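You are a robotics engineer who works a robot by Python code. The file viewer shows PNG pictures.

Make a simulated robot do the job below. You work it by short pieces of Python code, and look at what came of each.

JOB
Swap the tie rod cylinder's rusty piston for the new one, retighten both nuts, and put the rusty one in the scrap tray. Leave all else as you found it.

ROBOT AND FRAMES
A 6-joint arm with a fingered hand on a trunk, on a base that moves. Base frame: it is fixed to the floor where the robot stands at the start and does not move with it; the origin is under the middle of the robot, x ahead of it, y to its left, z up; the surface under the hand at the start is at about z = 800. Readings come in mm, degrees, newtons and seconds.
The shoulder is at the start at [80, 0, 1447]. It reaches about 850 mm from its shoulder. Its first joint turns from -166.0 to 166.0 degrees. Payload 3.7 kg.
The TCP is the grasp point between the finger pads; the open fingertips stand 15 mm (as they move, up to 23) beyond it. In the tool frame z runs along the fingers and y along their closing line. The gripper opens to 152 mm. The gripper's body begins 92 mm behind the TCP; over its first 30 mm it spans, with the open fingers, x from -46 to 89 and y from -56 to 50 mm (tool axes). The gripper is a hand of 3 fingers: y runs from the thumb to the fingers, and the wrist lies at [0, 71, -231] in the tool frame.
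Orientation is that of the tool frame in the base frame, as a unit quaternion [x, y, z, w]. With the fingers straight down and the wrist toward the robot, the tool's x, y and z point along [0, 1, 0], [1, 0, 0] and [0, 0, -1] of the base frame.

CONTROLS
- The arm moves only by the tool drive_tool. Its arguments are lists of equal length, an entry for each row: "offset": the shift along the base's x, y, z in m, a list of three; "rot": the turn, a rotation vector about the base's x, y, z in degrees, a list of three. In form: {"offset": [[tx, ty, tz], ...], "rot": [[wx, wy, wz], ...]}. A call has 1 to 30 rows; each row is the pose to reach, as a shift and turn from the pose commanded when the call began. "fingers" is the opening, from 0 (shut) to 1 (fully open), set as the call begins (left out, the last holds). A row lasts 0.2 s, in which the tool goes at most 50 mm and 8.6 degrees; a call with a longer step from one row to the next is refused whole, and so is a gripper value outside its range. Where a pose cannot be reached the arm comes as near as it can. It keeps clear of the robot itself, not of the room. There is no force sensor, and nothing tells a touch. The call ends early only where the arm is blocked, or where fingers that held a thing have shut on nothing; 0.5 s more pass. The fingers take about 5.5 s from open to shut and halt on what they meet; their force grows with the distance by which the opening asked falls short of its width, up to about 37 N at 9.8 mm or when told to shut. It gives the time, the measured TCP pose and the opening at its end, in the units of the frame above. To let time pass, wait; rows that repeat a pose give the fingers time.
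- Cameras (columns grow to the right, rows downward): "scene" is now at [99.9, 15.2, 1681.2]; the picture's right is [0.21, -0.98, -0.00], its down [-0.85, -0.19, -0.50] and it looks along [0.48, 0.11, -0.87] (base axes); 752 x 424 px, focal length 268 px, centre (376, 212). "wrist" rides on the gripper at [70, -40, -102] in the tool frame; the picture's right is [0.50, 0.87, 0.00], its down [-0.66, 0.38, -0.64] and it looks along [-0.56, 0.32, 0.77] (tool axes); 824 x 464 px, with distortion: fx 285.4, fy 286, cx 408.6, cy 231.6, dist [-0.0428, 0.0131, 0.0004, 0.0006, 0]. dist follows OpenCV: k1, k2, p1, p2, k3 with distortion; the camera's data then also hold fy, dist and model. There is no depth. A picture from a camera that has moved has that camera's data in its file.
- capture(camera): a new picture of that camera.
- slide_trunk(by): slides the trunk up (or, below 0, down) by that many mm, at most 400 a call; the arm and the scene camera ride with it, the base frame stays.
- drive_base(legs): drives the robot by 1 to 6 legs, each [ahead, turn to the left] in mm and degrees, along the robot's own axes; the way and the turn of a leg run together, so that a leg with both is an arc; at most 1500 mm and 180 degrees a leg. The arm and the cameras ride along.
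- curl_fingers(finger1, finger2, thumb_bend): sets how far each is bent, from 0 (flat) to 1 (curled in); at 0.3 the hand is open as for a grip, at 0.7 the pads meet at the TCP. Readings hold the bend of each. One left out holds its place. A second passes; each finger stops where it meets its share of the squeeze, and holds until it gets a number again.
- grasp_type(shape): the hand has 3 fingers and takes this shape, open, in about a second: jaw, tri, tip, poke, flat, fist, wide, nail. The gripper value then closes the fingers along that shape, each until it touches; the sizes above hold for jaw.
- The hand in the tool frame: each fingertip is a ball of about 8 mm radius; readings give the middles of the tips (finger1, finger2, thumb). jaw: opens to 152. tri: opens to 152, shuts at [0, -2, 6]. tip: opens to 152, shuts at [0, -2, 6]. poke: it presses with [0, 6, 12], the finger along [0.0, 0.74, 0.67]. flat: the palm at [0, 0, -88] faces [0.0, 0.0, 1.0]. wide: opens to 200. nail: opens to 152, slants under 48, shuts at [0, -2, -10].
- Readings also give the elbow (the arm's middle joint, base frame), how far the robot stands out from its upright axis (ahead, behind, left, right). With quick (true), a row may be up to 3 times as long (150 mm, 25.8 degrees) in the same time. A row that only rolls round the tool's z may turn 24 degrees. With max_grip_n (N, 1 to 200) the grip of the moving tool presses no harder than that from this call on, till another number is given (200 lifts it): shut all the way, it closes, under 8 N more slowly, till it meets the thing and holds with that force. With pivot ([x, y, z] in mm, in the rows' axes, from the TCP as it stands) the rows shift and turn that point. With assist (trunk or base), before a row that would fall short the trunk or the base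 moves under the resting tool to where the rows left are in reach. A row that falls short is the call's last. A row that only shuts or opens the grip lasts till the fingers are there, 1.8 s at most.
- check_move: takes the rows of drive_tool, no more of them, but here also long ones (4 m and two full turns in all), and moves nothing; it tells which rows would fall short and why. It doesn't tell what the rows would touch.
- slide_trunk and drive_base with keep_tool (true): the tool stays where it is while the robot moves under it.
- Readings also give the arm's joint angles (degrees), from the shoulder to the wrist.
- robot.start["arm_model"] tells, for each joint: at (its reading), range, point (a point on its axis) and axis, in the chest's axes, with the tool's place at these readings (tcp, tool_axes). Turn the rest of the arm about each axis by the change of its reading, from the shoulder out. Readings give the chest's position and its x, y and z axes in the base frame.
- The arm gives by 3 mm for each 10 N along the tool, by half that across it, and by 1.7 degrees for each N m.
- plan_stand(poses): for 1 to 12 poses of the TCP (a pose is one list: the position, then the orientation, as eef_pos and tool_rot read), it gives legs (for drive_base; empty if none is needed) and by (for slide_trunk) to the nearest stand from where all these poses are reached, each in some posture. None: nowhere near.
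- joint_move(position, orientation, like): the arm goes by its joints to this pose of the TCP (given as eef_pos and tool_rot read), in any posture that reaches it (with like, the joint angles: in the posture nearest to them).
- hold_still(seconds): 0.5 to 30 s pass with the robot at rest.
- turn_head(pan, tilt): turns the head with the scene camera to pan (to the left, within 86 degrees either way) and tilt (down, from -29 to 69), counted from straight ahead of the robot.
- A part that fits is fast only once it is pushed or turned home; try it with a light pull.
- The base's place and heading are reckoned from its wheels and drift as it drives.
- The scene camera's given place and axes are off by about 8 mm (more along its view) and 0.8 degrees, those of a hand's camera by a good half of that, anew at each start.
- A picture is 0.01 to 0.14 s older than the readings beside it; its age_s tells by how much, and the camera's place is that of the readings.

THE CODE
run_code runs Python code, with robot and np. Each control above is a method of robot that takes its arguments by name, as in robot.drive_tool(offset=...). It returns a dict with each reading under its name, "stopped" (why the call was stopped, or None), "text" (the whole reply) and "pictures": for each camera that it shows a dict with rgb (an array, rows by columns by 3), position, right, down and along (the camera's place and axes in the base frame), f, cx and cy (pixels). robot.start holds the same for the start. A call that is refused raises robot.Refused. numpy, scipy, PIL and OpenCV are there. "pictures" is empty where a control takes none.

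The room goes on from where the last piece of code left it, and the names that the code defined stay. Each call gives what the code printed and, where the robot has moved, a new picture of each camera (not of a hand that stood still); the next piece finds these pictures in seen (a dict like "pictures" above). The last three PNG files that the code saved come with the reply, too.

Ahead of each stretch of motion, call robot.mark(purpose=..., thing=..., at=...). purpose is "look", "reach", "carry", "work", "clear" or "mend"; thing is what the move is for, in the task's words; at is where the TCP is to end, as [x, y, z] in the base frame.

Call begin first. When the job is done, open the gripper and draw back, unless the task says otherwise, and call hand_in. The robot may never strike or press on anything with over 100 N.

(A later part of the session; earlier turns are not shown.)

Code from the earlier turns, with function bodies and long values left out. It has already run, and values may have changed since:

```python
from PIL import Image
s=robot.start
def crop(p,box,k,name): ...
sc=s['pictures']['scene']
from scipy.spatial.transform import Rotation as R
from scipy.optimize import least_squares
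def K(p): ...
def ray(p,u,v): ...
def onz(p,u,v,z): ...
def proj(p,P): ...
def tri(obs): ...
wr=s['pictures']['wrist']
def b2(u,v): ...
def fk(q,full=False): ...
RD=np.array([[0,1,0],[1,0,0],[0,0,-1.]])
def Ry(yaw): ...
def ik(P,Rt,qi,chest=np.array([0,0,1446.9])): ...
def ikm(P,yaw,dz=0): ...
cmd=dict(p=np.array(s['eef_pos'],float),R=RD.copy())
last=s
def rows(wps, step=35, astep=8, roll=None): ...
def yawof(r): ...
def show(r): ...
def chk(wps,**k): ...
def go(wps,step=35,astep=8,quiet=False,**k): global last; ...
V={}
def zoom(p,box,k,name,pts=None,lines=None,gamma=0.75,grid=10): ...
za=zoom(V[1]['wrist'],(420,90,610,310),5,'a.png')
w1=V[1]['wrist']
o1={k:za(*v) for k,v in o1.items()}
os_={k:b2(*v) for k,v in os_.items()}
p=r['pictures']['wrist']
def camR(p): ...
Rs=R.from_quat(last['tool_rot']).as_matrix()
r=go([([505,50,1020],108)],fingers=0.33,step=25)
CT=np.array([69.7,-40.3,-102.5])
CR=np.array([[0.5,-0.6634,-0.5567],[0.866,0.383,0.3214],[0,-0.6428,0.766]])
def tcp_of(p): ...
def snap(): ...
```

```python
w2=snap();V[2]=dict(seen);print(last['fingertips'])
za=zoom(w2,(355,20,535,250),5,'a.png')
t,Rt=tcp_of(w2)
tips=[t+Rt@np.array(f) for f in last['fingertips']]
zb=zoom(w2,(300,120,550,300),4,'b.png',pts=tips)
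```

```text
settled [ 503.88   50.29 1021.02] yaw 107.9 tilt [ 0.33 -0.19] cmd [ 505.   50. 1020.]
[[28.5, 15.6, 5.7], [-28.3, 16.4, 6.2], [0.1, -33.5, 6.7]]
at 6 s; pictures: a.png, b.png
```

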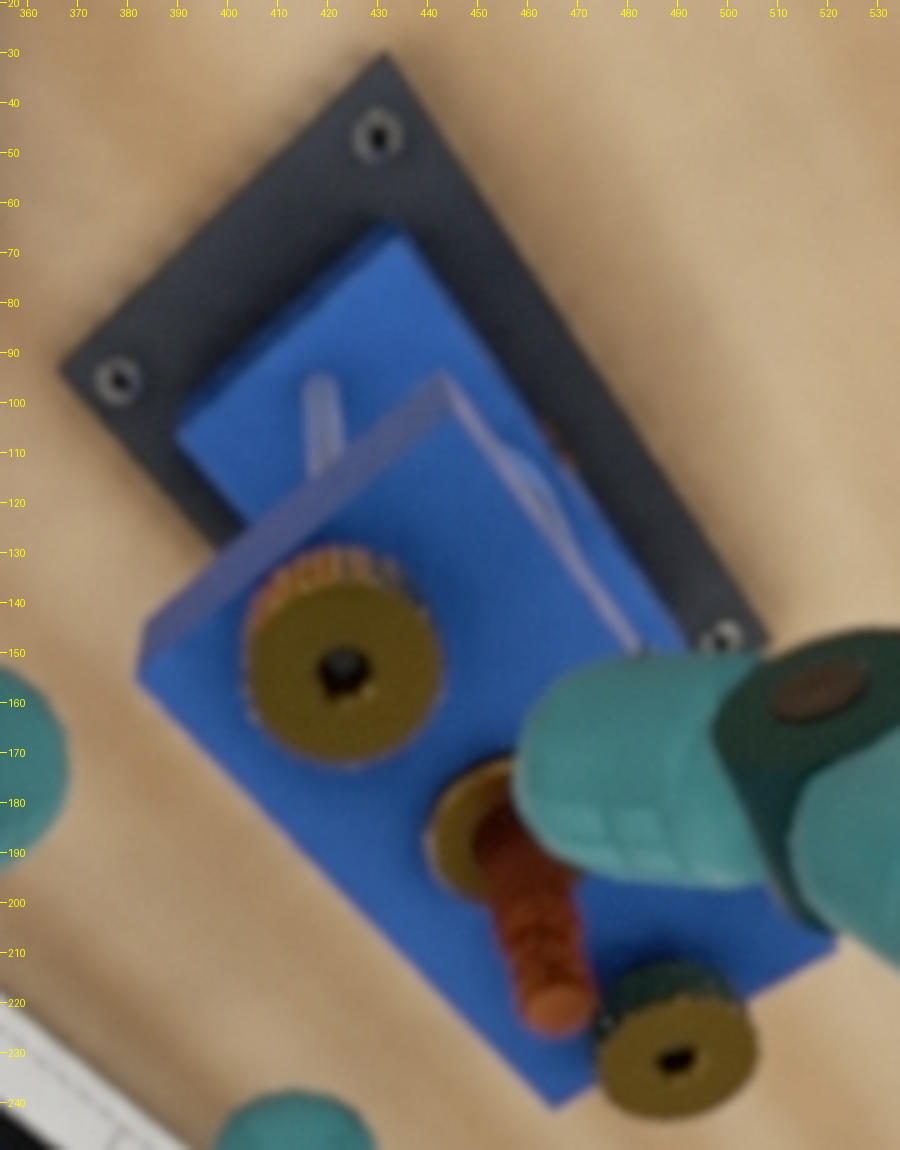

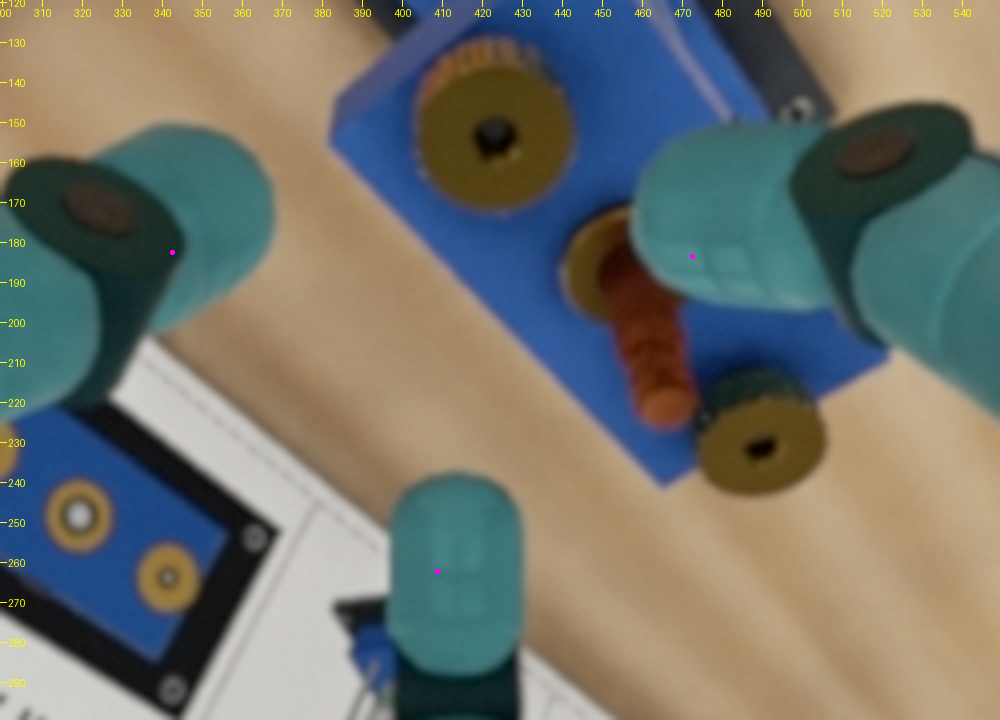

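```python
o2=dict(nutR=(345,674),nutL=(676,1058),rod=(557,1010),capFR=(135,677),capNR=(451,407),capNL=(842,950),capFL=(555,1111),capFRb=(142,626),capNRb=(443,370),
 blkFR=(173,437),blkNR=(400,231),boltFR=(118,381),boltNR=(378,137),boltNL=(722,643),tieR=(320,389))
o2={k:za(*v) for k,v in o2.items()}
del o2['capNL']
OBS=[('w',w1,o1),('w',w2,o2),('s',sc,os_)]
TIP=[([0.0,-33.1,6.3],(348.5,170.5)),([28.4,16.2,6.1],(477,172)),([-28.4,16.2,6.1],(413.5,253.5))]
P0=dict(x=505,y=100,a=-2,s=43,zn=950,zr=980,zc=935,zcb=917,L=55,W=28,zb=825,zbolt=808,bx=33,by=67)
def model(P):
    c,sn=np.cos(np.radians(P['a'])),np.sin(np.radians(P['a']))
    f=lambda u,v,z:np.array([P['x']+c*u-sn*v,P['y']+sn*u+c*v,z])
    M=dict(nutR=f(0,-P['s'],P['zn']),nutL=f(0,P['s'],P['zn']),rod=f(0,0,P['zr']),tieR=f(0,-P['s'],P['zb']),tieL=f(0,P['s'],P['zb']))
    for n,(i,j) in dict(FR=(1,-1),NR=(-1,-1),NL=(-1,1),FL=(1,1)).items():
        M['cap'+n]=f(i*P['W'],j*P['L'],P['zc']);M['cap'+n+'b']=f(i*P['W'],j*P['L'],P['zcb']);M['blk'+n]=f(i*P['W'],j*P['L'],P['zb'])
        M['bolt'+n]=f(i*P['bx'],j*P['by'],P['zbolt'])
    if 'zt' in P: M['topR']=f(0,-P['s'],P['zt']);M['topL']=f(0,P['s'],P['zt'])
    if 'ztube' in P: M['tube']=f(0,0,P['ztube'])
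    return M
def adj(p,d):
    C=camR(p);U,_,Vt=np.linalg.svd(C);C=U@Vt
    C2=C@R.from_rotvec(np.radians(d[3:])).as_matrix()
    q=dict(p);q['position']=p['position']+C@d[:3];q['right'],q['down'],q['along']=C2.T
    return q
toolcam=dict(w2);toolcam['position']=CT;toolcam['right'],toolcam['down'],toolcam['along']=CR.T
def bundle(verbose=True):
    global DW,DS,PM,MM
    keys=list(P0);n=len(keys)
    def f(x,pr=False):
        M=model(dict(zip(keys,x[:n])));dw=x[n:n+6];ds=x[n+6:n+12];res=[dw[:3]/4,dw[3:]/.5,ds[:3]/8,ds[3:]/.8]
        for i,(c,p,o) in enumerate(OBS):
            dv=x[n+12+6*i:n+18+6*i];res+=[dv[:3]/.4,dv[3:]/.12]
            q=adj(adj(p,dv),dw if c=='w' else ds)
            e=proj(q,np.array([M[k] for k in o]))-np.array(list(o.values()));res.append(e.ravel()/.6)
            if pr: print(i,c,'rms %.2f'%np.sqrt((e**2).mean()),'worst',list(o)[np.abs(e).max(1).argmax()],np.abs(e).max().round(1),dv)
        e=proj(adj(toolcam,dw),np.array([t for t,_ in TIP]))-np.array([u for _,u in TIP]);res.append(e.ravel()/1.5)
        if pr: print('tips',e.ravel())
        return np.concatenate(res)
    r=least_squares(f,np.r_[[P0[k] for k in keys],np.zeros(12+6*len(OBS))],loss='soft_l1',f_scale=2)
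    sd=np.sqrt(np.diag(np.linalg.pinv(r.jac.T@r.jac)))
    f(r.x,verbose);PM=dict(zip(keys,r.x[:n]));DW=r.x[n:n+6];DS=r.x[n+6:n+12];MM=model(PM)
    print(', '.join('%s %.1f(%.1f)'%(k,PM[k],sd[i]) for i,k in enumerate(keys)));print('DW',DW,sd[n:n+6],'DS',DS)
    print(MM['nutR'],MM['nutL'])
bundle()
```

```text
0 w rms 0.31 worst nutL 1.0 [-0.17 -0.    0.06 -0.02 -0.04  0.02]
1 w rms 0.37 worst blkNR 0.9 [ 0.17  0.02 -0.07  0.01  0.04  0.  ]
2 s rms 0.21 worst capFR 0.4 [ 0.    0.01  0.02 -0.01 -0.    0.01]
tips [-0.18  1.49  0.77 -0.39 -0.87 -1.05]
x 500.7(1.1), y 96.8(1.6), a -2.1(0.4), s 41.2(0.5), zn 960.1(2.1), zr 988.0(2.0), zc 942.9(2.3), zcb 925.1(2.5), L 53.0(0.5), W 27.4(0.3), zb 833.9(3.2), zbolt 814.9(3.3), bx 33.7(0.4), by 65.3(0.6)
DW [-2.07  4.94 -0.62 -0.2  -0.07  0.3 ] [0.66 0.67 1.65 0.19 0.24 0.27] DS [ 0.77  6.3   7.25 -0.49 -0.2   0.27]
[499.17  55.61 960.09] [502.26 138.   960.09]
at 6 s; pictures: none, as the robot has not moved
```

```python
W=lambda p:adj(p,DW);S=lambda p:adj(p,DS)
sc1=V[1]['scene']
print('trayFR',tri([(W(wr),565,246),(W(w1),206,133),(W(w2),109,68)]))
print('trayFL',tri([(W(wr),696,148),(W(w1),299,206),(W(w2),227,157)]))
print('trayNL',tri([(W(w1),430,91),(W(w2),349,16),(S(sc1),416,234)]))
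print('trayNR',tri([(W(wr),381,140),(S(sc1),450,240)]))
print('card corner',tri([(W(wr),739,39),(W(w1),354,211),(S(sc),*b2(480,238))]))
print('piston head top',tri([(W(wr),499,293),(W(w1),99,59),(S(sc1),483,197.5)]))
print('piston top',tri([(W(wr),534.5,416),(S(sc1),496.3,177)]))
tc=W(toolcam)
e1=np.array([.866,.5,0]);n1=np.array([.5,-.866,0])
for off in (9,10,11,12):
  for uv in ((518.5,157.5),(596,197)):
    o,d=ray(tc,*uv);X=o+d*(off-o@n1)/(d@n1);print(off,round(X@e1,1),X[2].round(1))
for back in (0,30,50,70):
    print(back,[(y,round(ikm([499+back,56,959],y,30)[1],1)) for y in (53,58,63,68,73,78)],[(y,round(ikm([502+back,138,959],y,30)[1],1)) for y in (112,184)])
for dz in (30,0,-50,-100,-150):
    print(dz,[(x,round(ikm([x,-250,955],145,dz)[1],1)) for x in (640,670,700,730,750)])
```

```text
trayFR (array([ 684.81, -154.81,  843.69]), [array([-1.4,  1.1]), array([0.2, 1.3]), array([1.7, 0. ])])
trayFL (array([690.86, -42.57, 843.3 ]), [array([-0.8, -0.2]), array([0.1, 0.5]), array([-0.2, -0.1])])
trayNL (array([500.01, -33.36, 833.63]), [array([ 0.1, -0. ]), array([-1. , -0.8]), array([-0.3, -0. ])])
trayNR (array([ 498.92, -148.45,  840.69]), [array([-0. , -0.5]), array([ 0.1, -0. ])])
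card corner (array([672.27,  17.25, 811.02]), [array([ 0.2, -2.4]), array([-1.1,  0.9]), array([0.1, 0.2])])
piston head top (array([ 713.04, -262.03,  811.81]), [array([0. , 0.1]), array([0.3, 0.7]), array([0.1, 0.1])])
piston top (array([ 708.81, -259.76,  946.71]), [array([-0.5, -0.1]), array([-0.1, -0.1])])
9 48.1 -11.9
9 58.4 -45.3
10 47.9 -13.5
10 58.1 -46.3
11 47.7 -15.1
11 57.7 -47.3
12 47.5 -16.7
12 57.3 -48.4
0 [(53, np.float64(27.0)), (58, np.float64(23.6)), (63, np.float64(18.4)), (68, np.float64(11.7)), (73, np.float64(3.6)), (78, np.float64(0.0))] [(112, np.float64(0.0)), (184, np.float64(0.0))]
30 [(53, np.float64(6.0)), (58, np.float64(3.1)), (63, np.float64(0.0)), (68, np.float64(0.0)), (73, np.float64(0.0)), (78, np.float64(0.0))] [(112, np.float64(0.0)), (184, np.float64(0.0))]
50 [(53, np.float64(0.0)), (58, np.float64(0.0)), (63, np.float64(0.0)), (68, np.float64(0.0)), (73, np.float64(0.0)), (78, np.float64(0.0))] [(112, np.float64(0.0)), (184, np.float64(0.0))]
70 [(53, np.float64(5.9)), (58, np.float64(3.0)), (63, np.float64(0.0)), (68, np.float64(0.0)), (73, np.float64(0.0)), (78, np.float64(0.0))] [(112, np.float64(0.0)), (184, np.float64(0.0))]
30 [(640, np.float64(8.8)), (670, np.float64(30.2)), (700, np.float64(52.1)), (730, np.float64(74.3)), (750, np.float64(89.3))]
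0 [(640, np.float64(0.0)), (670, np.float64(18.6)), (700, np.float64(40.6)), (730, np.float64(63.0)), (750, np.float64(78.1))]
-50 [(640, np.float64(0.0)), (670, np.float64(2.2)), (700, np.float64(24.4)), (730, np.float64(46.9)), (750, np.float64(62.1))]
-100 [(640, np.float64(0.0)), (670, np.float64(0.0)), (700, np.float64(11.6)), (730, np.float64(34.3)), (750, np.float64(49.6))]
-150 [(640, np.float64(0.0)), (670, np.float64(0.0)), (700, np.float64(2.4)), (730, np.float64(25.1)), (750, np.float64(40.3))]
at 6 s; pictures: none, as the robot has not moved
```

```python
robot.mark(purpose='reach',thing='left nut',at=[502,138,960])
r=go([([502.3,136,1019],122),([502.3,138,987],120,14)],fingers=38/152,step=28)
w3=snap();print(last['fingertips'])
za=zoom(W(w3),(330,20,530,250),5,'a.png',pts=list(MM.values()))
```

```text
t 7.6 pos [501.5, 140.3, 987.7] yaw 120.0 tilt [ 0.1 -0.2] gap 38.5 bend [0.6, 0.6, 0.6] stop None
settled [500.96 139.06 987.52] yaw 120.0 tilt [-0.01 -0.06] cmd [502.3 138.  987. ]
[[23.1, 13.9, 5.5], [-23.4, 14.1, 5.6], [0.3, -26.8, 6.0]]
at 8 s; pictures: scene, wrist, a.png
```

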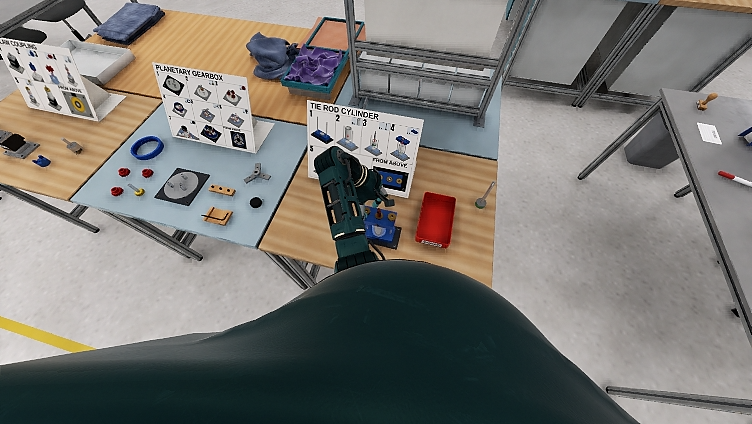

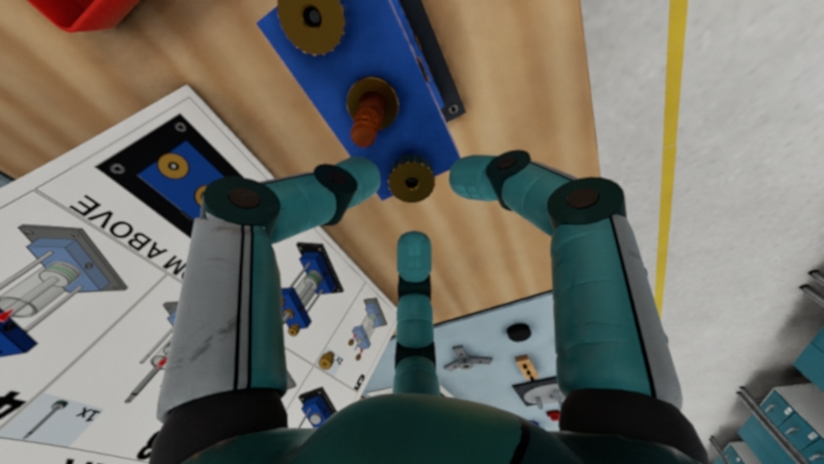

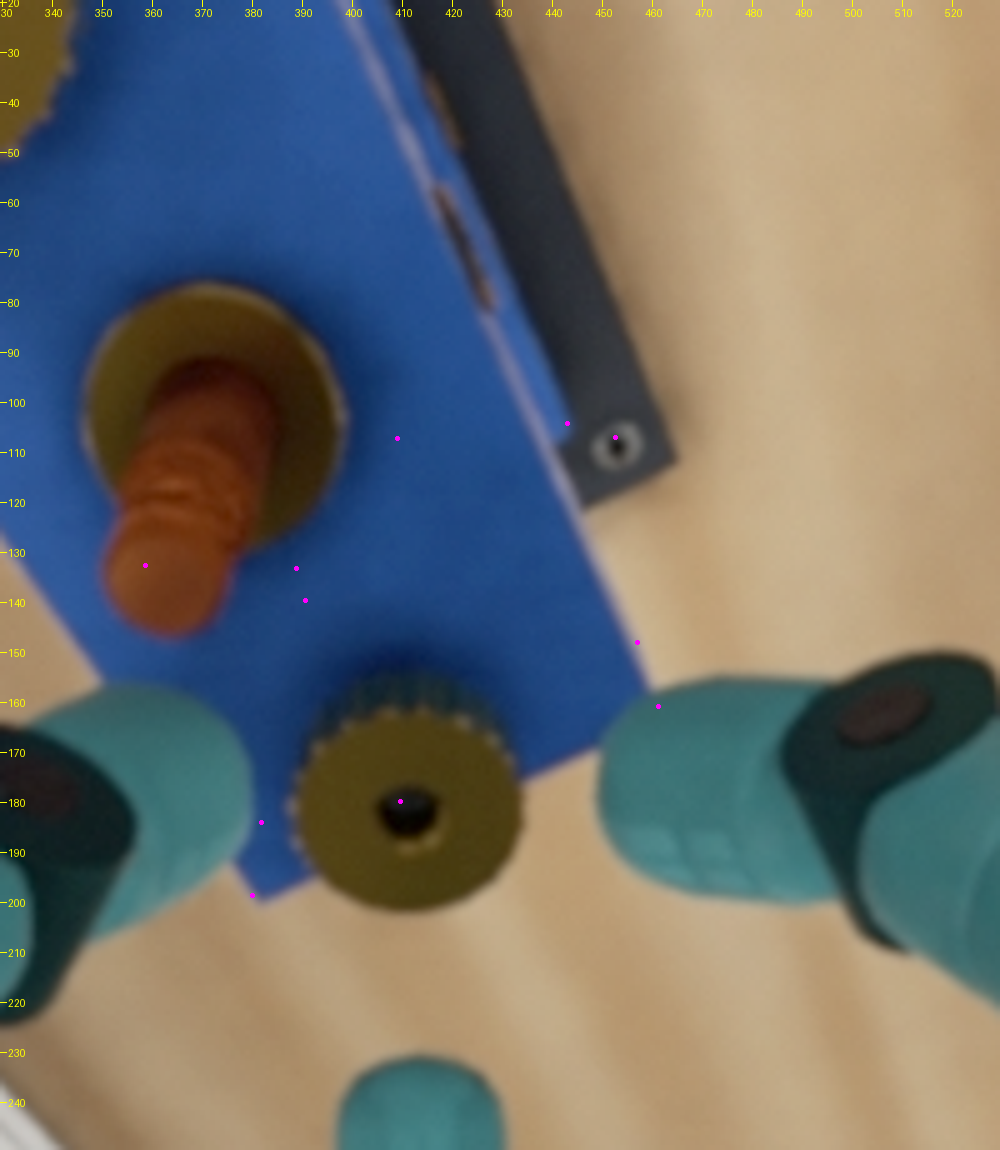

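```python
o3={k:za(*v) for k,v in dict(nutL=(408,811),rod=(167,579),capFL=(261,905),boltNL=(617,446),blkNL=(573,434)).items()}
zb=zoom(W(w3),(240,0,380,100),7,'b.png',pts=list(MM.values()))
o3['capFR']=(256.5,23.5);o3['nutR']=(311.5,18.5)
OBS.append(('w',w3,o3))
TIP+=[([0.0,-27.1,5.8],(360.5,175.5)),([23.4,13.7,5.7],(468.5,176.5)),([-23.4,13.7,5.7],(413.5,247))]
bundle()
```

```text
0 w rms 0.35 worst capNL 0.9 [-0.36 -0.18  0.1   0.02 -0.1  -0.02]
1 w rms 0.40 worst blkNR 1.0 [ 0.55  0.13  0.21 -0.06  0.12  0.01]
2 s rms 0.18 worst capFR 0.3 [-0.    0.01  0.01 -0.01 -0.01  0.  ]
3 w rms 0.37 worst rod 0.7 [-0.09  0.04 -0.35  0.04 -0.01  0.04]
tips [-0.51  0.54  1.88 -1.23 -0.61 -0.89  0.    2.12 -1.07  1.02  0.09 -1.44]
x 502.0(0.7), y 99.9(0.9), a -2.1(0.3), s 41.7(0.3), zn 956.0(1.6), zr 984.1(1.5), zc 938.4(1.6), zcb 920.2(1.8), L 53.8(0.3), W 27.9(0.2), zb 826.9(2.2), zbolt 807.6(2.3), bx 34.3(0.3), by 66.3(0.4)
DW [-2.18  5.34  0.84 -0.06 -0.08  0.25] [0.48 0.5  1.36 0.14 0.17 0.19] DS [-0.56  4.79  3.45 -0.63 -0.3   0.21]
[500.52  58.28 956.05] [503.51 141.55 956.05]
at 8 s; pictures: b.png
```

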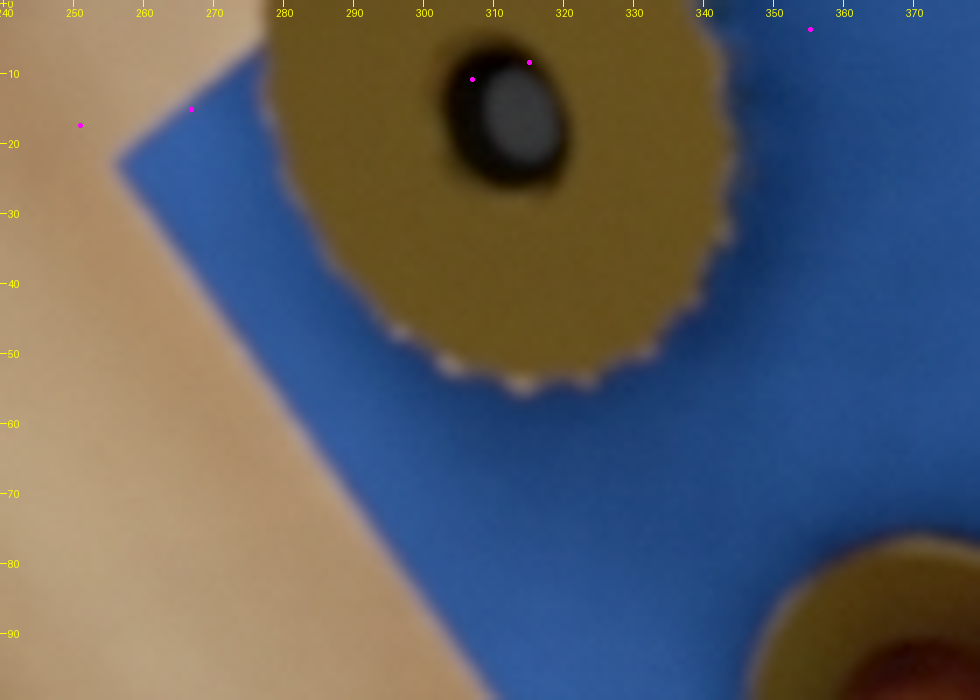

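```python
o3['nutR']=(311.5,15.7);bundle()
n=MM['nutL'];BI=np.array([-1.2,.6,.6])
r=go([(n+[0,0,2]-BI,116)],step=10)
w4=snap();print(last['fingertips'])
def circ(c,r,n=36): 
    a=np.linspace(0,2*np.pi,n+1);return np.array(c)+np.stack([r*np.cos(a),r*np.sin(a),0*a],1)
za=zoom(W(w4),(310,120,500,290),6,'a.png',pts=list(MM.values()))
zb=zoom(W(w4),(190,10,360,150),6,'b.png',pts=list(MM.values()))
```

```text
0 w rms 0.31 worst capNL 0.9 [-0.32 -0.13  0.08 -0.   -0.1  -0.01]
1 w rms 0.42 worst blkNR 1.1 [ 0.56  0.09  0.14 -0.07  0.11  0.01]
2 s rms 0.18 worst capFR 0.4 [-0.    0.01  0.01 -0.01 -0.01  0.  ]
3 w rms 0.37 worst capFR 0.7 [-0.14  0.03 -0.26  0.07 -0.    0.02]
tips [-0.43  0.47  1.89 -1.15 -0.69 -0.88  0.07  2.07 -1.05  1.09  0.02 -1.43]
x 501.7(0.7), y 99.6(0.9), a -2.0(0.2), s 41.9(0.3), zn 956.4(1.6), zr 984.7(1.5), zc 938.9(1.6), zcb 920.6(1.7), L 53.6(0.3), W 27.8(0.2), zb 827.7(2.1), zbolt 808.3(2.3), bx 34.2(0.3), by 66.2(0.4)
DW [-2.33  5.41  0.79 -0.03 -0.01  0.2 ] [0.48 0.5  1.36 0.14 0.17 0.19] DS [-0.34  4.97  3.64 -0.62 -0.29  0.19]
[500.28  57.76 956.4 ] [503.21 141.41 956.4 ]
t 8.6 pos [502.9, 140.9, 959.0] yaw 116.1 tilt [-0.2 -0.2] gap 38.5 bend [0.6, 0.6, 0.6] stop None
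settled [502.87 140.96 958.69] yaw 116.1 tilt [-0.25 -0.17] cmd [504.41 140.81 957.8 ]
[[23.1, 13.9, 5.5], [-23.4, 14.1, 5.6], [0.3, -26.8, 6.0]]
at 9 s; pictures: scene, wrist, a.png, b.png
```

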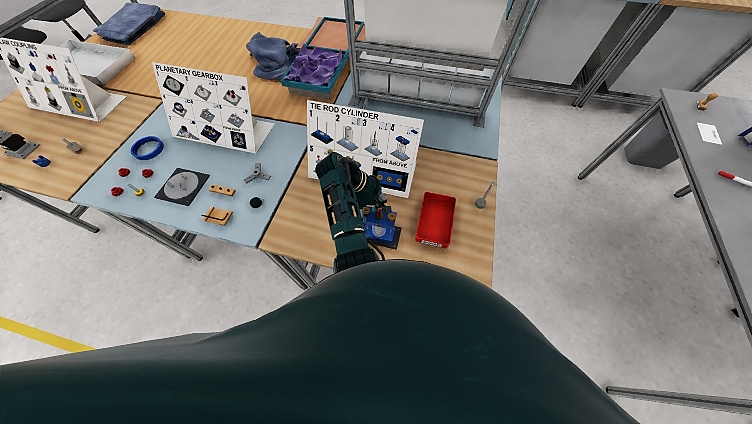

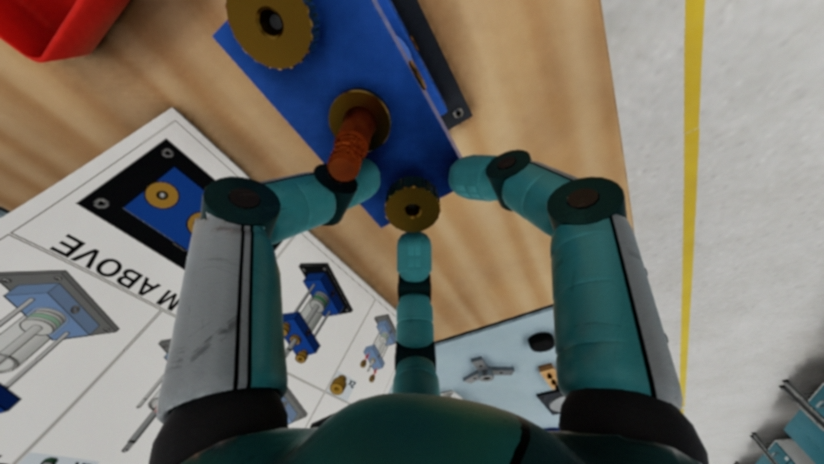

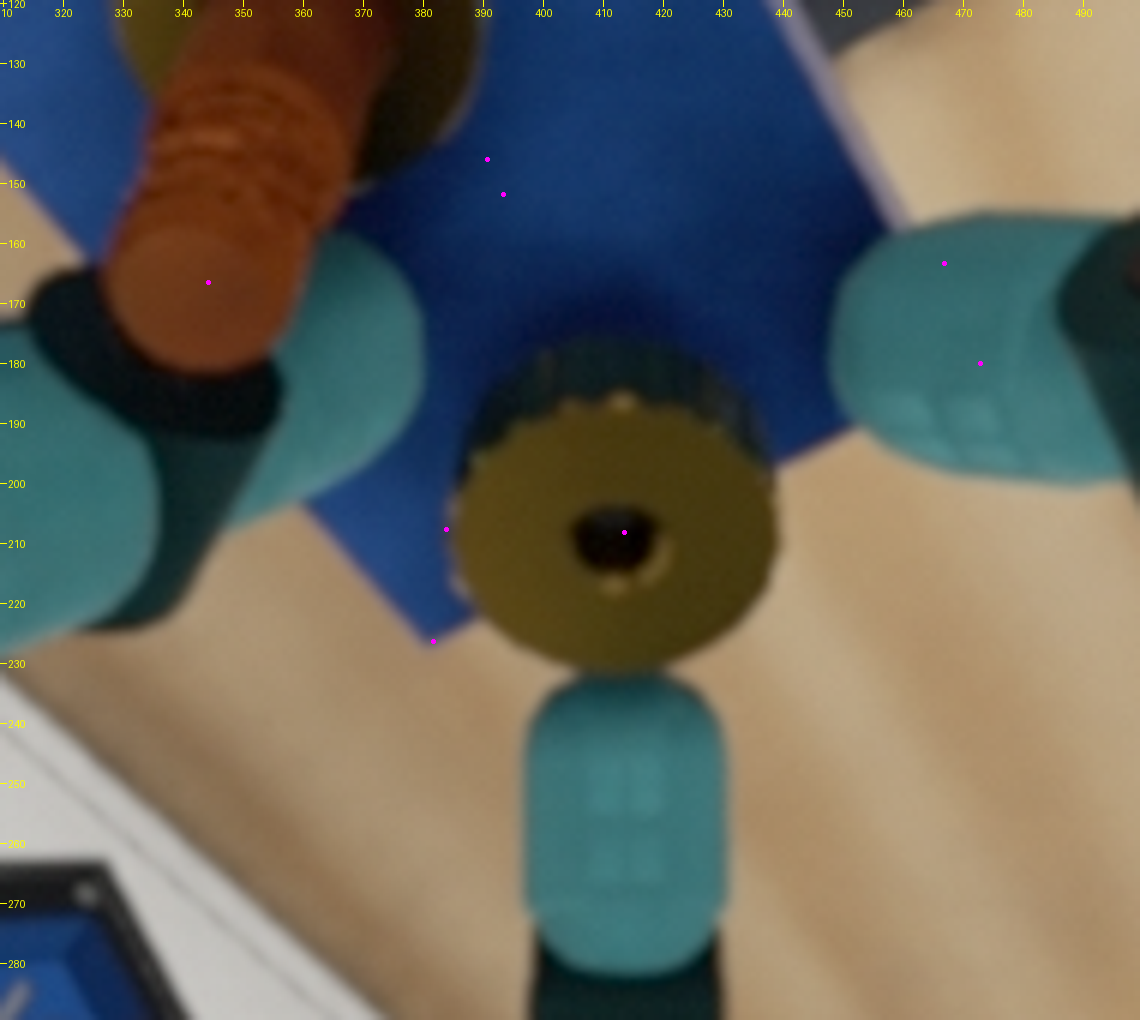

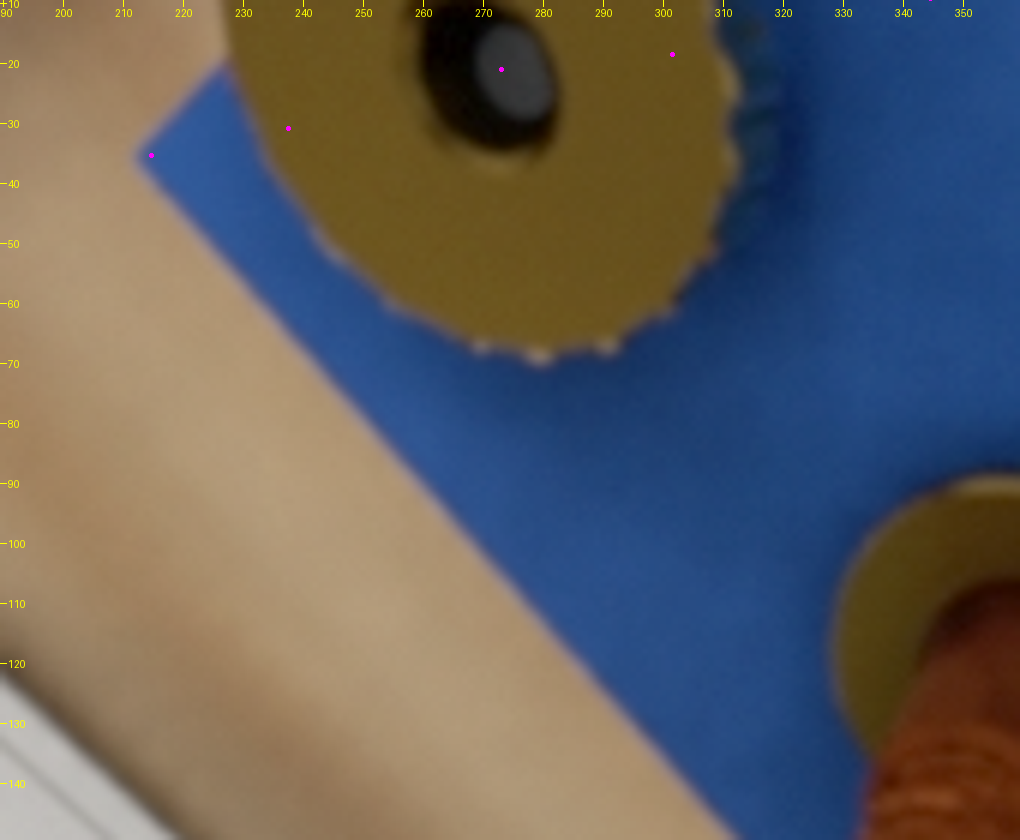

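```python
o4={k:za(*v) for k,v in dict(nutL=(614,540),rod=(195,300),capFL=(427,649)).items()}
o4.update({k:zb(*v) for k,v in dict(nutR=(487,75),capFR=(133,157)).items()});o4['boltNL']=(458.5,113)
OBS.append(('w',w4,o4));bundle()
n=MM['nutL'];t,_=tcp_of(w4);print(n-t)
```

```text
0 w rms 0.30 worst nutL 1.0 [-0.25 -0.06  0.08 -0.01 -0.07  0.01]
1 w rms 0.41 worst blkNR 1.0 [ 0.49  0.22  0.08 -0.06  0.09  0.02]
2 s rms 0.18 worst capFR 0.4 [-0.    0.01  0.01 -0.01 -0.01  0.01]
3 w rms 0.47 worst capFR 1.0 [-0.38  0.2  -0.44  0.08 -0.04  0.01]
4 w rms 0.27 worst rod 0.6 [ 0.2  -0.41  0.19 -0.02  0.03 -0.02]
tips [-0.46  0.64  1.8  -1.19 -0.61 -0.98  0.04  2.21 -1.13  1.06  0.09 -1.51]
x 501.9(0.7), y 99.3(0.8), a -2.1(0.2), s 41.7(0.3), zn 957.1(1.5), zr 985.5(1.4), zc 939.7(1.5), zcb 921.5(1.6), L 53.5(0.3), W 27.7(0.2), zb 829.2(1.9), zbolt 809.9(2.0), bx 34.2(0.3), by 66.0(0.4)
DW [-2.24  5.18  0.68 -0.13 -0.06  0.28] [0.44 0.47 1.36 0.13 0.15 0.17] DS [-0.3   5.28  4.44 -0.56 -0.28  0.24]
[500.3   57.65 957.07] [503.42 141.03 957.07]
[ 0.55  0.06 -1.63]
at 9 s; pictures: none, as the robot has not moved
```

```python
robot.mark(purpose='work',thing='left nut',at=[503.4,141,956.7])
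CL=cmd['p']+[.5,0,-2]
r=go([(CL,114),(CL,114)],fingers=13/152);print(r['fingertips'])
w5=snap()
print(r['text'])
```

```text
t 10.1 pos [504.6, 141.0, 955.2] yaw 114.1 tilt [ 0.1 -0.1] gap 25.8 bend [0.66, 0.66, 0.63] stop None
[[14.7, 10.1, 5.0], [-15.1, 8.4, 4.4], [0.2, -18.2, 4.4]]
settled [503.87 141.29 957.03] yaw 114.1 tilt [ 0.14 -0.16] cmd [504.91 140.81 955.8 ]
clock: 10.1
eef_pos: [504.6, 141.0, 955.2]
tool_rot: [-0.209, 0.978, -0.001, 0.001]
finger_gap: 25.8
shape: jaw
bend: [0.66, 0.66, 0.63]
fingertips: [[14.7, 10.1, 5.0], [-15.1, 8.4, 4.4], [0.2, -18.2, 4.4]]
joint angles: [-27.6, 25.9, 0.0, 71.9, -40.6, -98.2, -92.3]
elbow: [238.7, 85.5, 1183.9]
joints allow a turn about the tool's z of: [40.0, -70.0]
trunk travel left (down, up): [-838.0, 2.0]
robot x, y, heading: [-3.0, -1.2, -0.1]
stands out: [556.0, 268.0, 304.0, 304.0]
chest position: [1.4, 0.5, 1476.7]
chest axes: [[1.0, 0.0, -0.0008], [0.0, 1.0, -0.0003], [0.0008, 0.0003, 1.0]]
head pan, tilt: [12.3, 60.3]
at 10 s; pictures: scene, wrist
```

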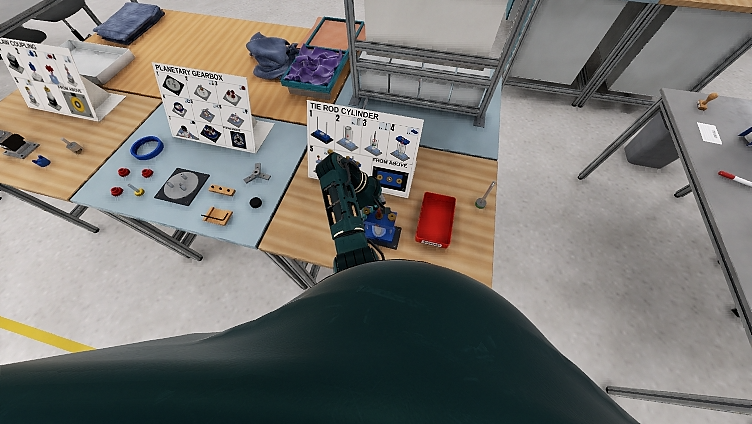

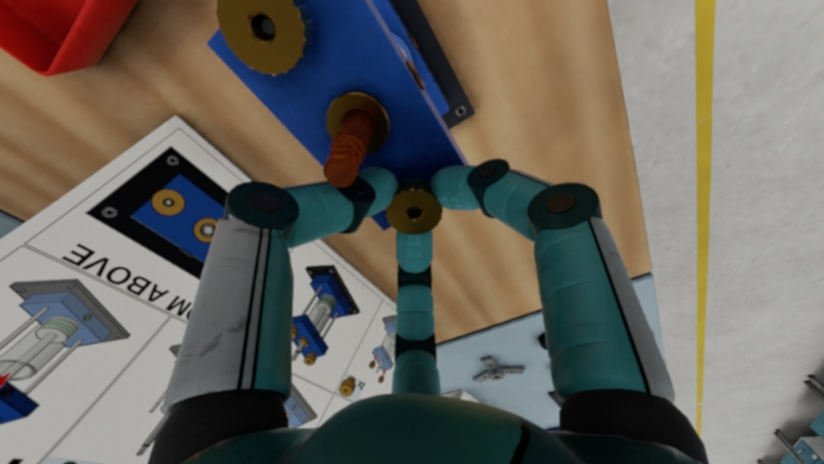

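```python
r=go([(CL,182)],astep=11.5);print(r['fingertips'],r['joint angles'])
w6=snap()
def pair(ps,box,k,name,gamma=.7):
    ims=[Image.fromarray((255*(p['rgb']/255.)**gamma).astype(np.uint8)).crop(box) for p in ps]
    w,h=ims[0].size;o=Image.new('RGB',(w*k*len(ps),h*k))
    for i,im in enumerate(ims): o.paste(im.resize((w*k,h*k),Image.BICUBIC),(i*w*k,0))
    o.save(name)
pair([w5,w6],(365,160,465,260),7,'a.png')
```

```text
t 11.8 pos [504.3, 140.9, 955.3] yaw 182.3 tilt [ 0.1 -0.1] gap 25.9 bend [0.66, 0.66, 0.63] stop None
[[14.7, 10.1, 5.0], [-15.1, 8.4, 3.7], [0.2, -18.2, 4.4]] [-21.5, 14.0, 0.0, 90.6, -13.5, -66.6, -159.7]
settled [501.69 141.75 955.5 ] yaw 182.3 tilt [0.14 0.01] cmd [504.91 140.81 955.8 ]
at 12 s; pictures: scene, wrist, a.png
```

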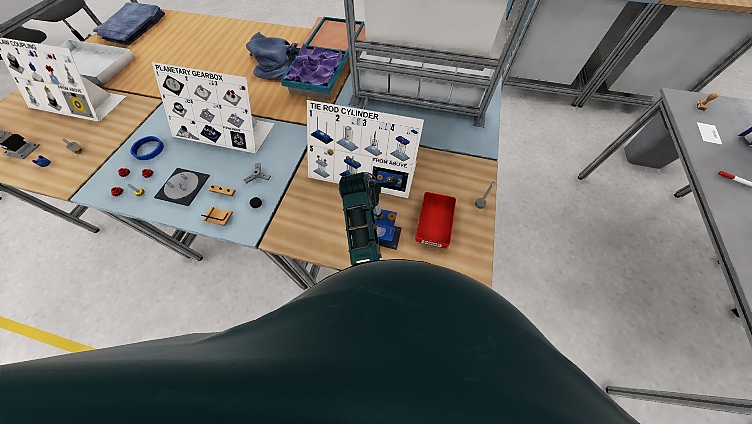

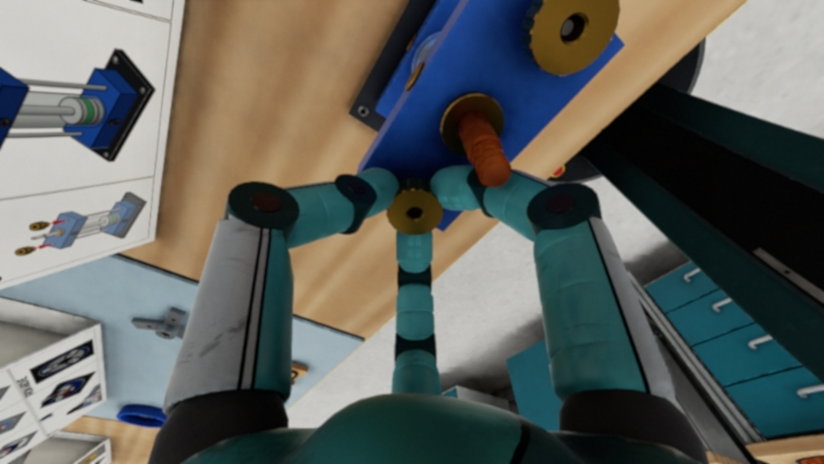

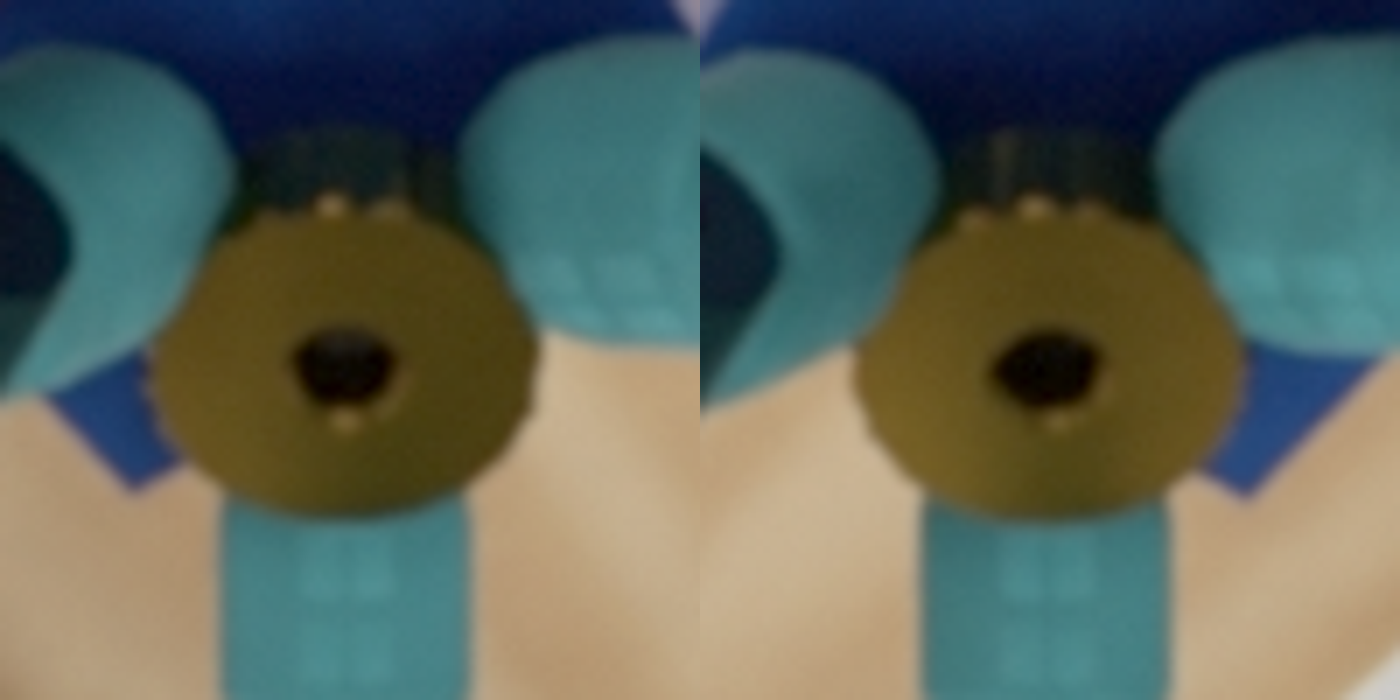

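```python
za=zoom(W(w6),(335,80,525,245),6,'a.png',pts=list(MM.values()))
zb=zoom(W(w6),(500,0,640,100),7,'b.png',pts=list(MM.values()))
zc=zoom(W(w6),(0,30,190,290),5,'c.png')
```

```text
at 12 s; pictures: a.png, b.png, c.png
```

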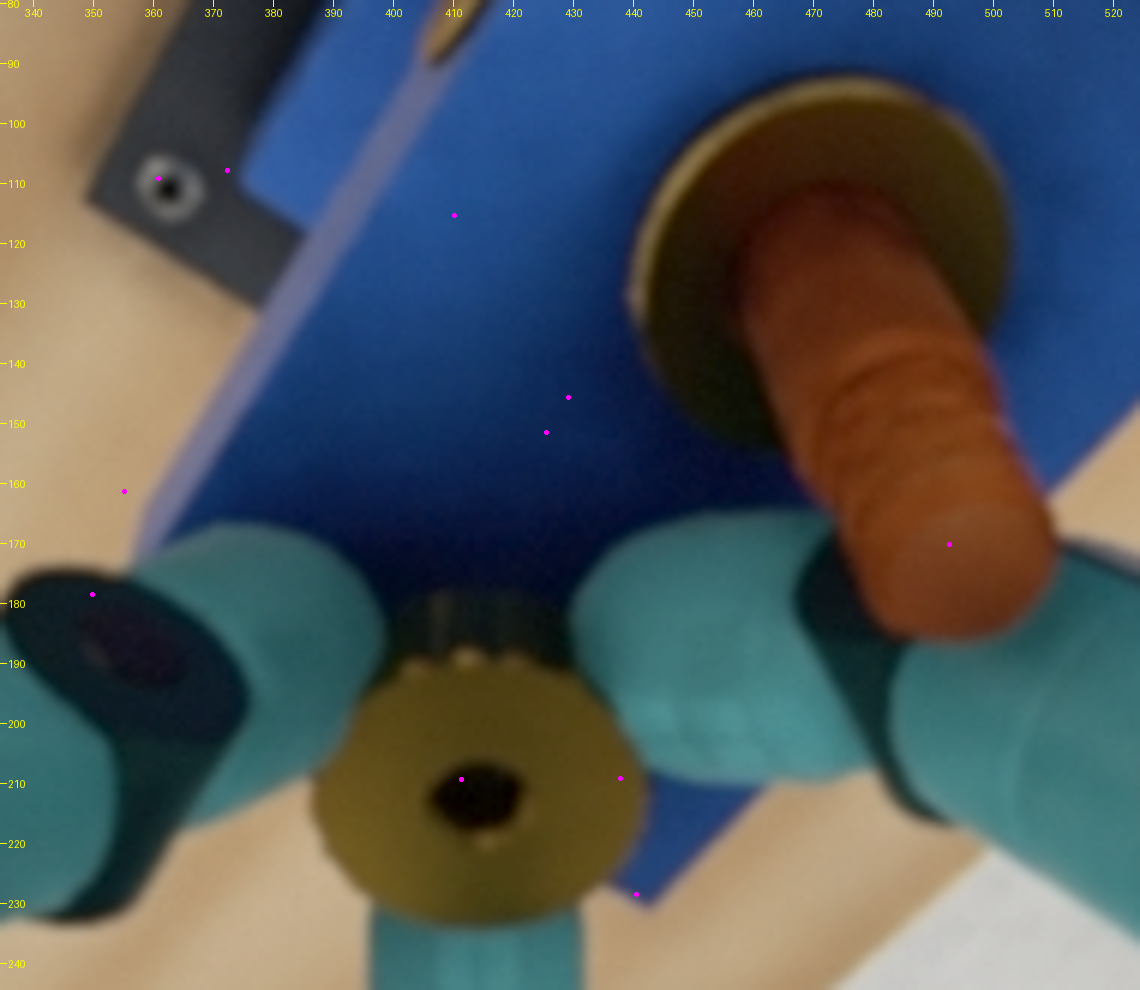

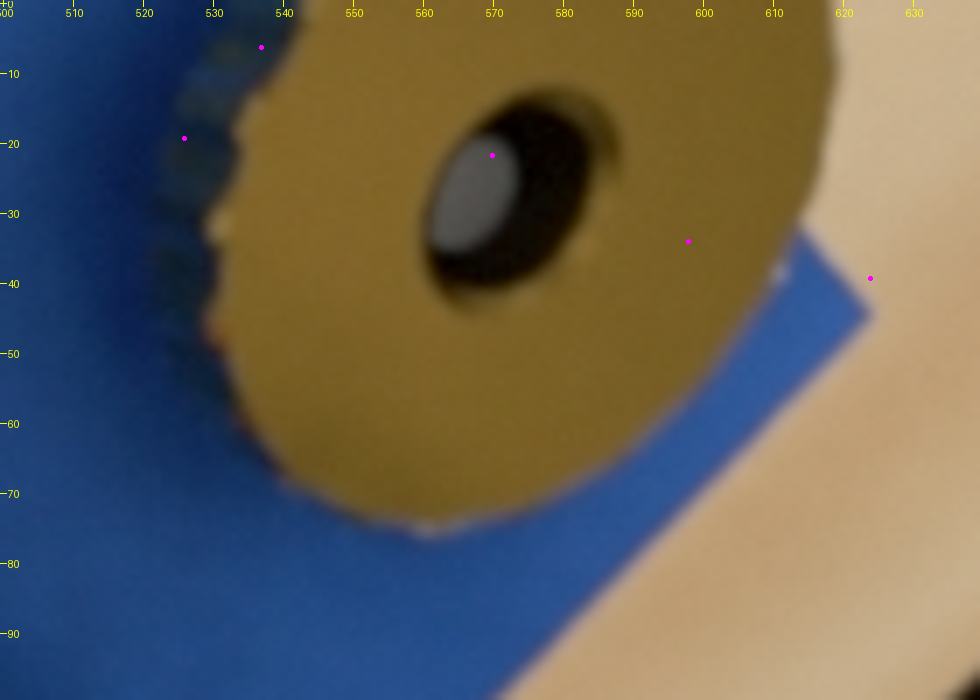

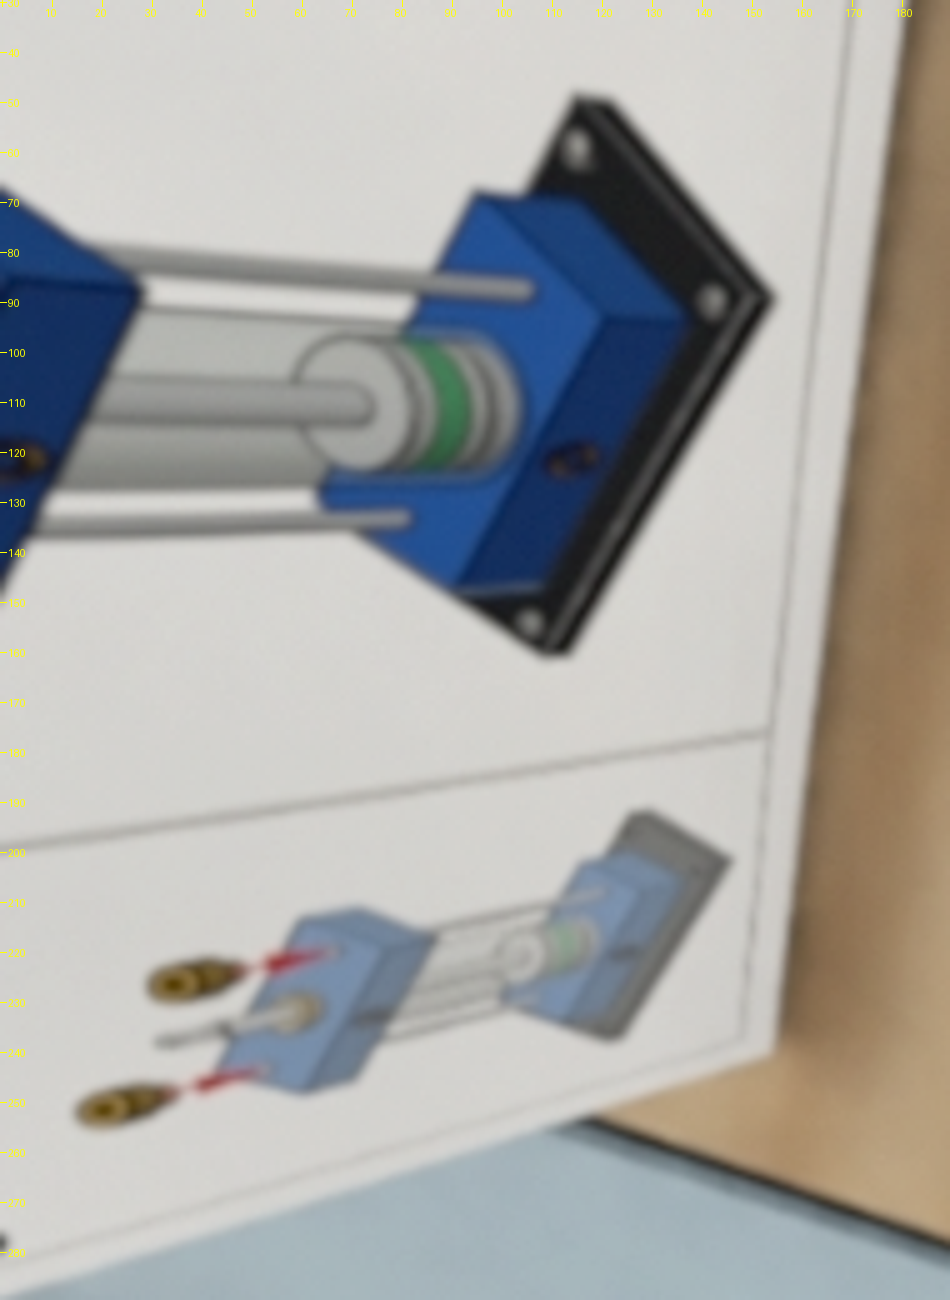

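```python
o6={k:za(*v) for k,v in dict(rod=(962,562),capNL=(650,909),boltFL=(169,189),blkFL=(240,182),capFLb=(143,505)).items()}
o6.update({k:zb(*v) for k,v in dict(nutR=(515,197),capNR=(874,314)).items()})
OBS.append(('w',w6,o6));bundle()
def roll_rows(C,ya,yb,dz=0,st=23):
    n=int(np.ceil(abs(yb-ya)/st));return [(np.array(C)+[0,0,dz*i/n],ya+(yb-ya)*i/n) for i in range(1,n+1)]
def stroke(ya,yb,dz=0,dzb=0,op=34,cl=14,st=17.5,**k):
    # hand is at yb, holding; open, roll back to ya, close, roll to yb
    C=cmd['p'].copy()
    go([(C,cmd['R'])]+roll_rows(C,yb,ya,dzb),astep=24,fingers=op/152,quiet=True)
    C=cmd['p'].copy()
    return go([(C,ya)]+roll_rows(C,ya,yb,dz,st),astep=24,fingers=cl/152,**k)
PL=[w6]
for i in range(2):
    r=stroke(114,182);print(r['fingertips']);PL.append(snap())
pair(PL,(375,165,455,245),6,'a.png')
```

```text
0 w rms 0.30 worst nutL 0.9 [-0.2  -0.03  0.1  -0.02 -0.06  0.03]
1 w rms 0.42 worst blkNR 1.1 [ 0.54  0.21  0.14 -0.06  0.1   0.04]
2 s rms 0.19 worst capFR 0.4 [-0.    0.01  0.01 -0.01 -0.01  0.01]
3 w rms 0.42 worst capFR 0.9 [-0.21  0.14 -0.37  0.07 -0.01  0.02]
4 w rms 0.37 worst rod 0.9 [ 0.32 -0.5   0.22 -0.03  0.05 -0.01]
5 w rms 0.41 worst nutR 0.9 [-0.1  -0.11 -0.35  0.09 -0.02 -0.06]
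tips [ 0.09  1.24  0.53 -0.55 -0.9  -1.36  0.41  2.71 -2.24  1.6  -0.22 -1.83]
x 501.0(0.4), y 98.6(0.5), a -2.2(0.2), s 41.7(0.2), zn 958.7(0.9), zr 986.7(0.9), zc 941.2(1.0), zcb 923.0(1.1), L 53.4(0.2), W 27.7(0.1), zb 830.6(1.4), zbolt 811.4(1.4), bx 34.2(0.3), by 65.9(0.3)
DW [-2.05  5.34 -1.07 -0.1  -0.08  0.26] [0.4  0.47 0.95 0.11 0.14 0.17] DS [-0.06  5.09  3.98 -0.59 -0.26  0.26]
[499.4   56.94 958.7 ] [502.55 140.25 958.7 ]
t 16.6 pos [503.1, 141.6, 956.4] yaw 182.4 tilt [ 0.1 -0.1] gap 22.5 bend [0.65, 0.66, 0.64] stop None
[[15.9, 8.7, 5.1], [-15.1, 8.2, 5.0], [-0.3, -16.6, 5.2]]
settled [504.58 141.73 957.22] yaw 182.4 tilt [ 0.08 -0.02] cmd [504.91 140.81 955.8 ]
t 20.9 pos [504.6, 141.5, 955.8] yaw 182.1 tilt [ 0.2 -0.2] gap 22.7 bend [0.65, 0.66, 0.64] stop None
[[15.5, 8.6, 5.5], [-14.3, 8.1, 5.5], [0.3, -18.8, 5.5]]
settled [504.02 141.34 955.64] yaw 182.1 tilt [ 0.08 -0.08] cmd [504.91 140.81 955.8 ]
at 21 s; pictures: scene, wrist, a.png
```

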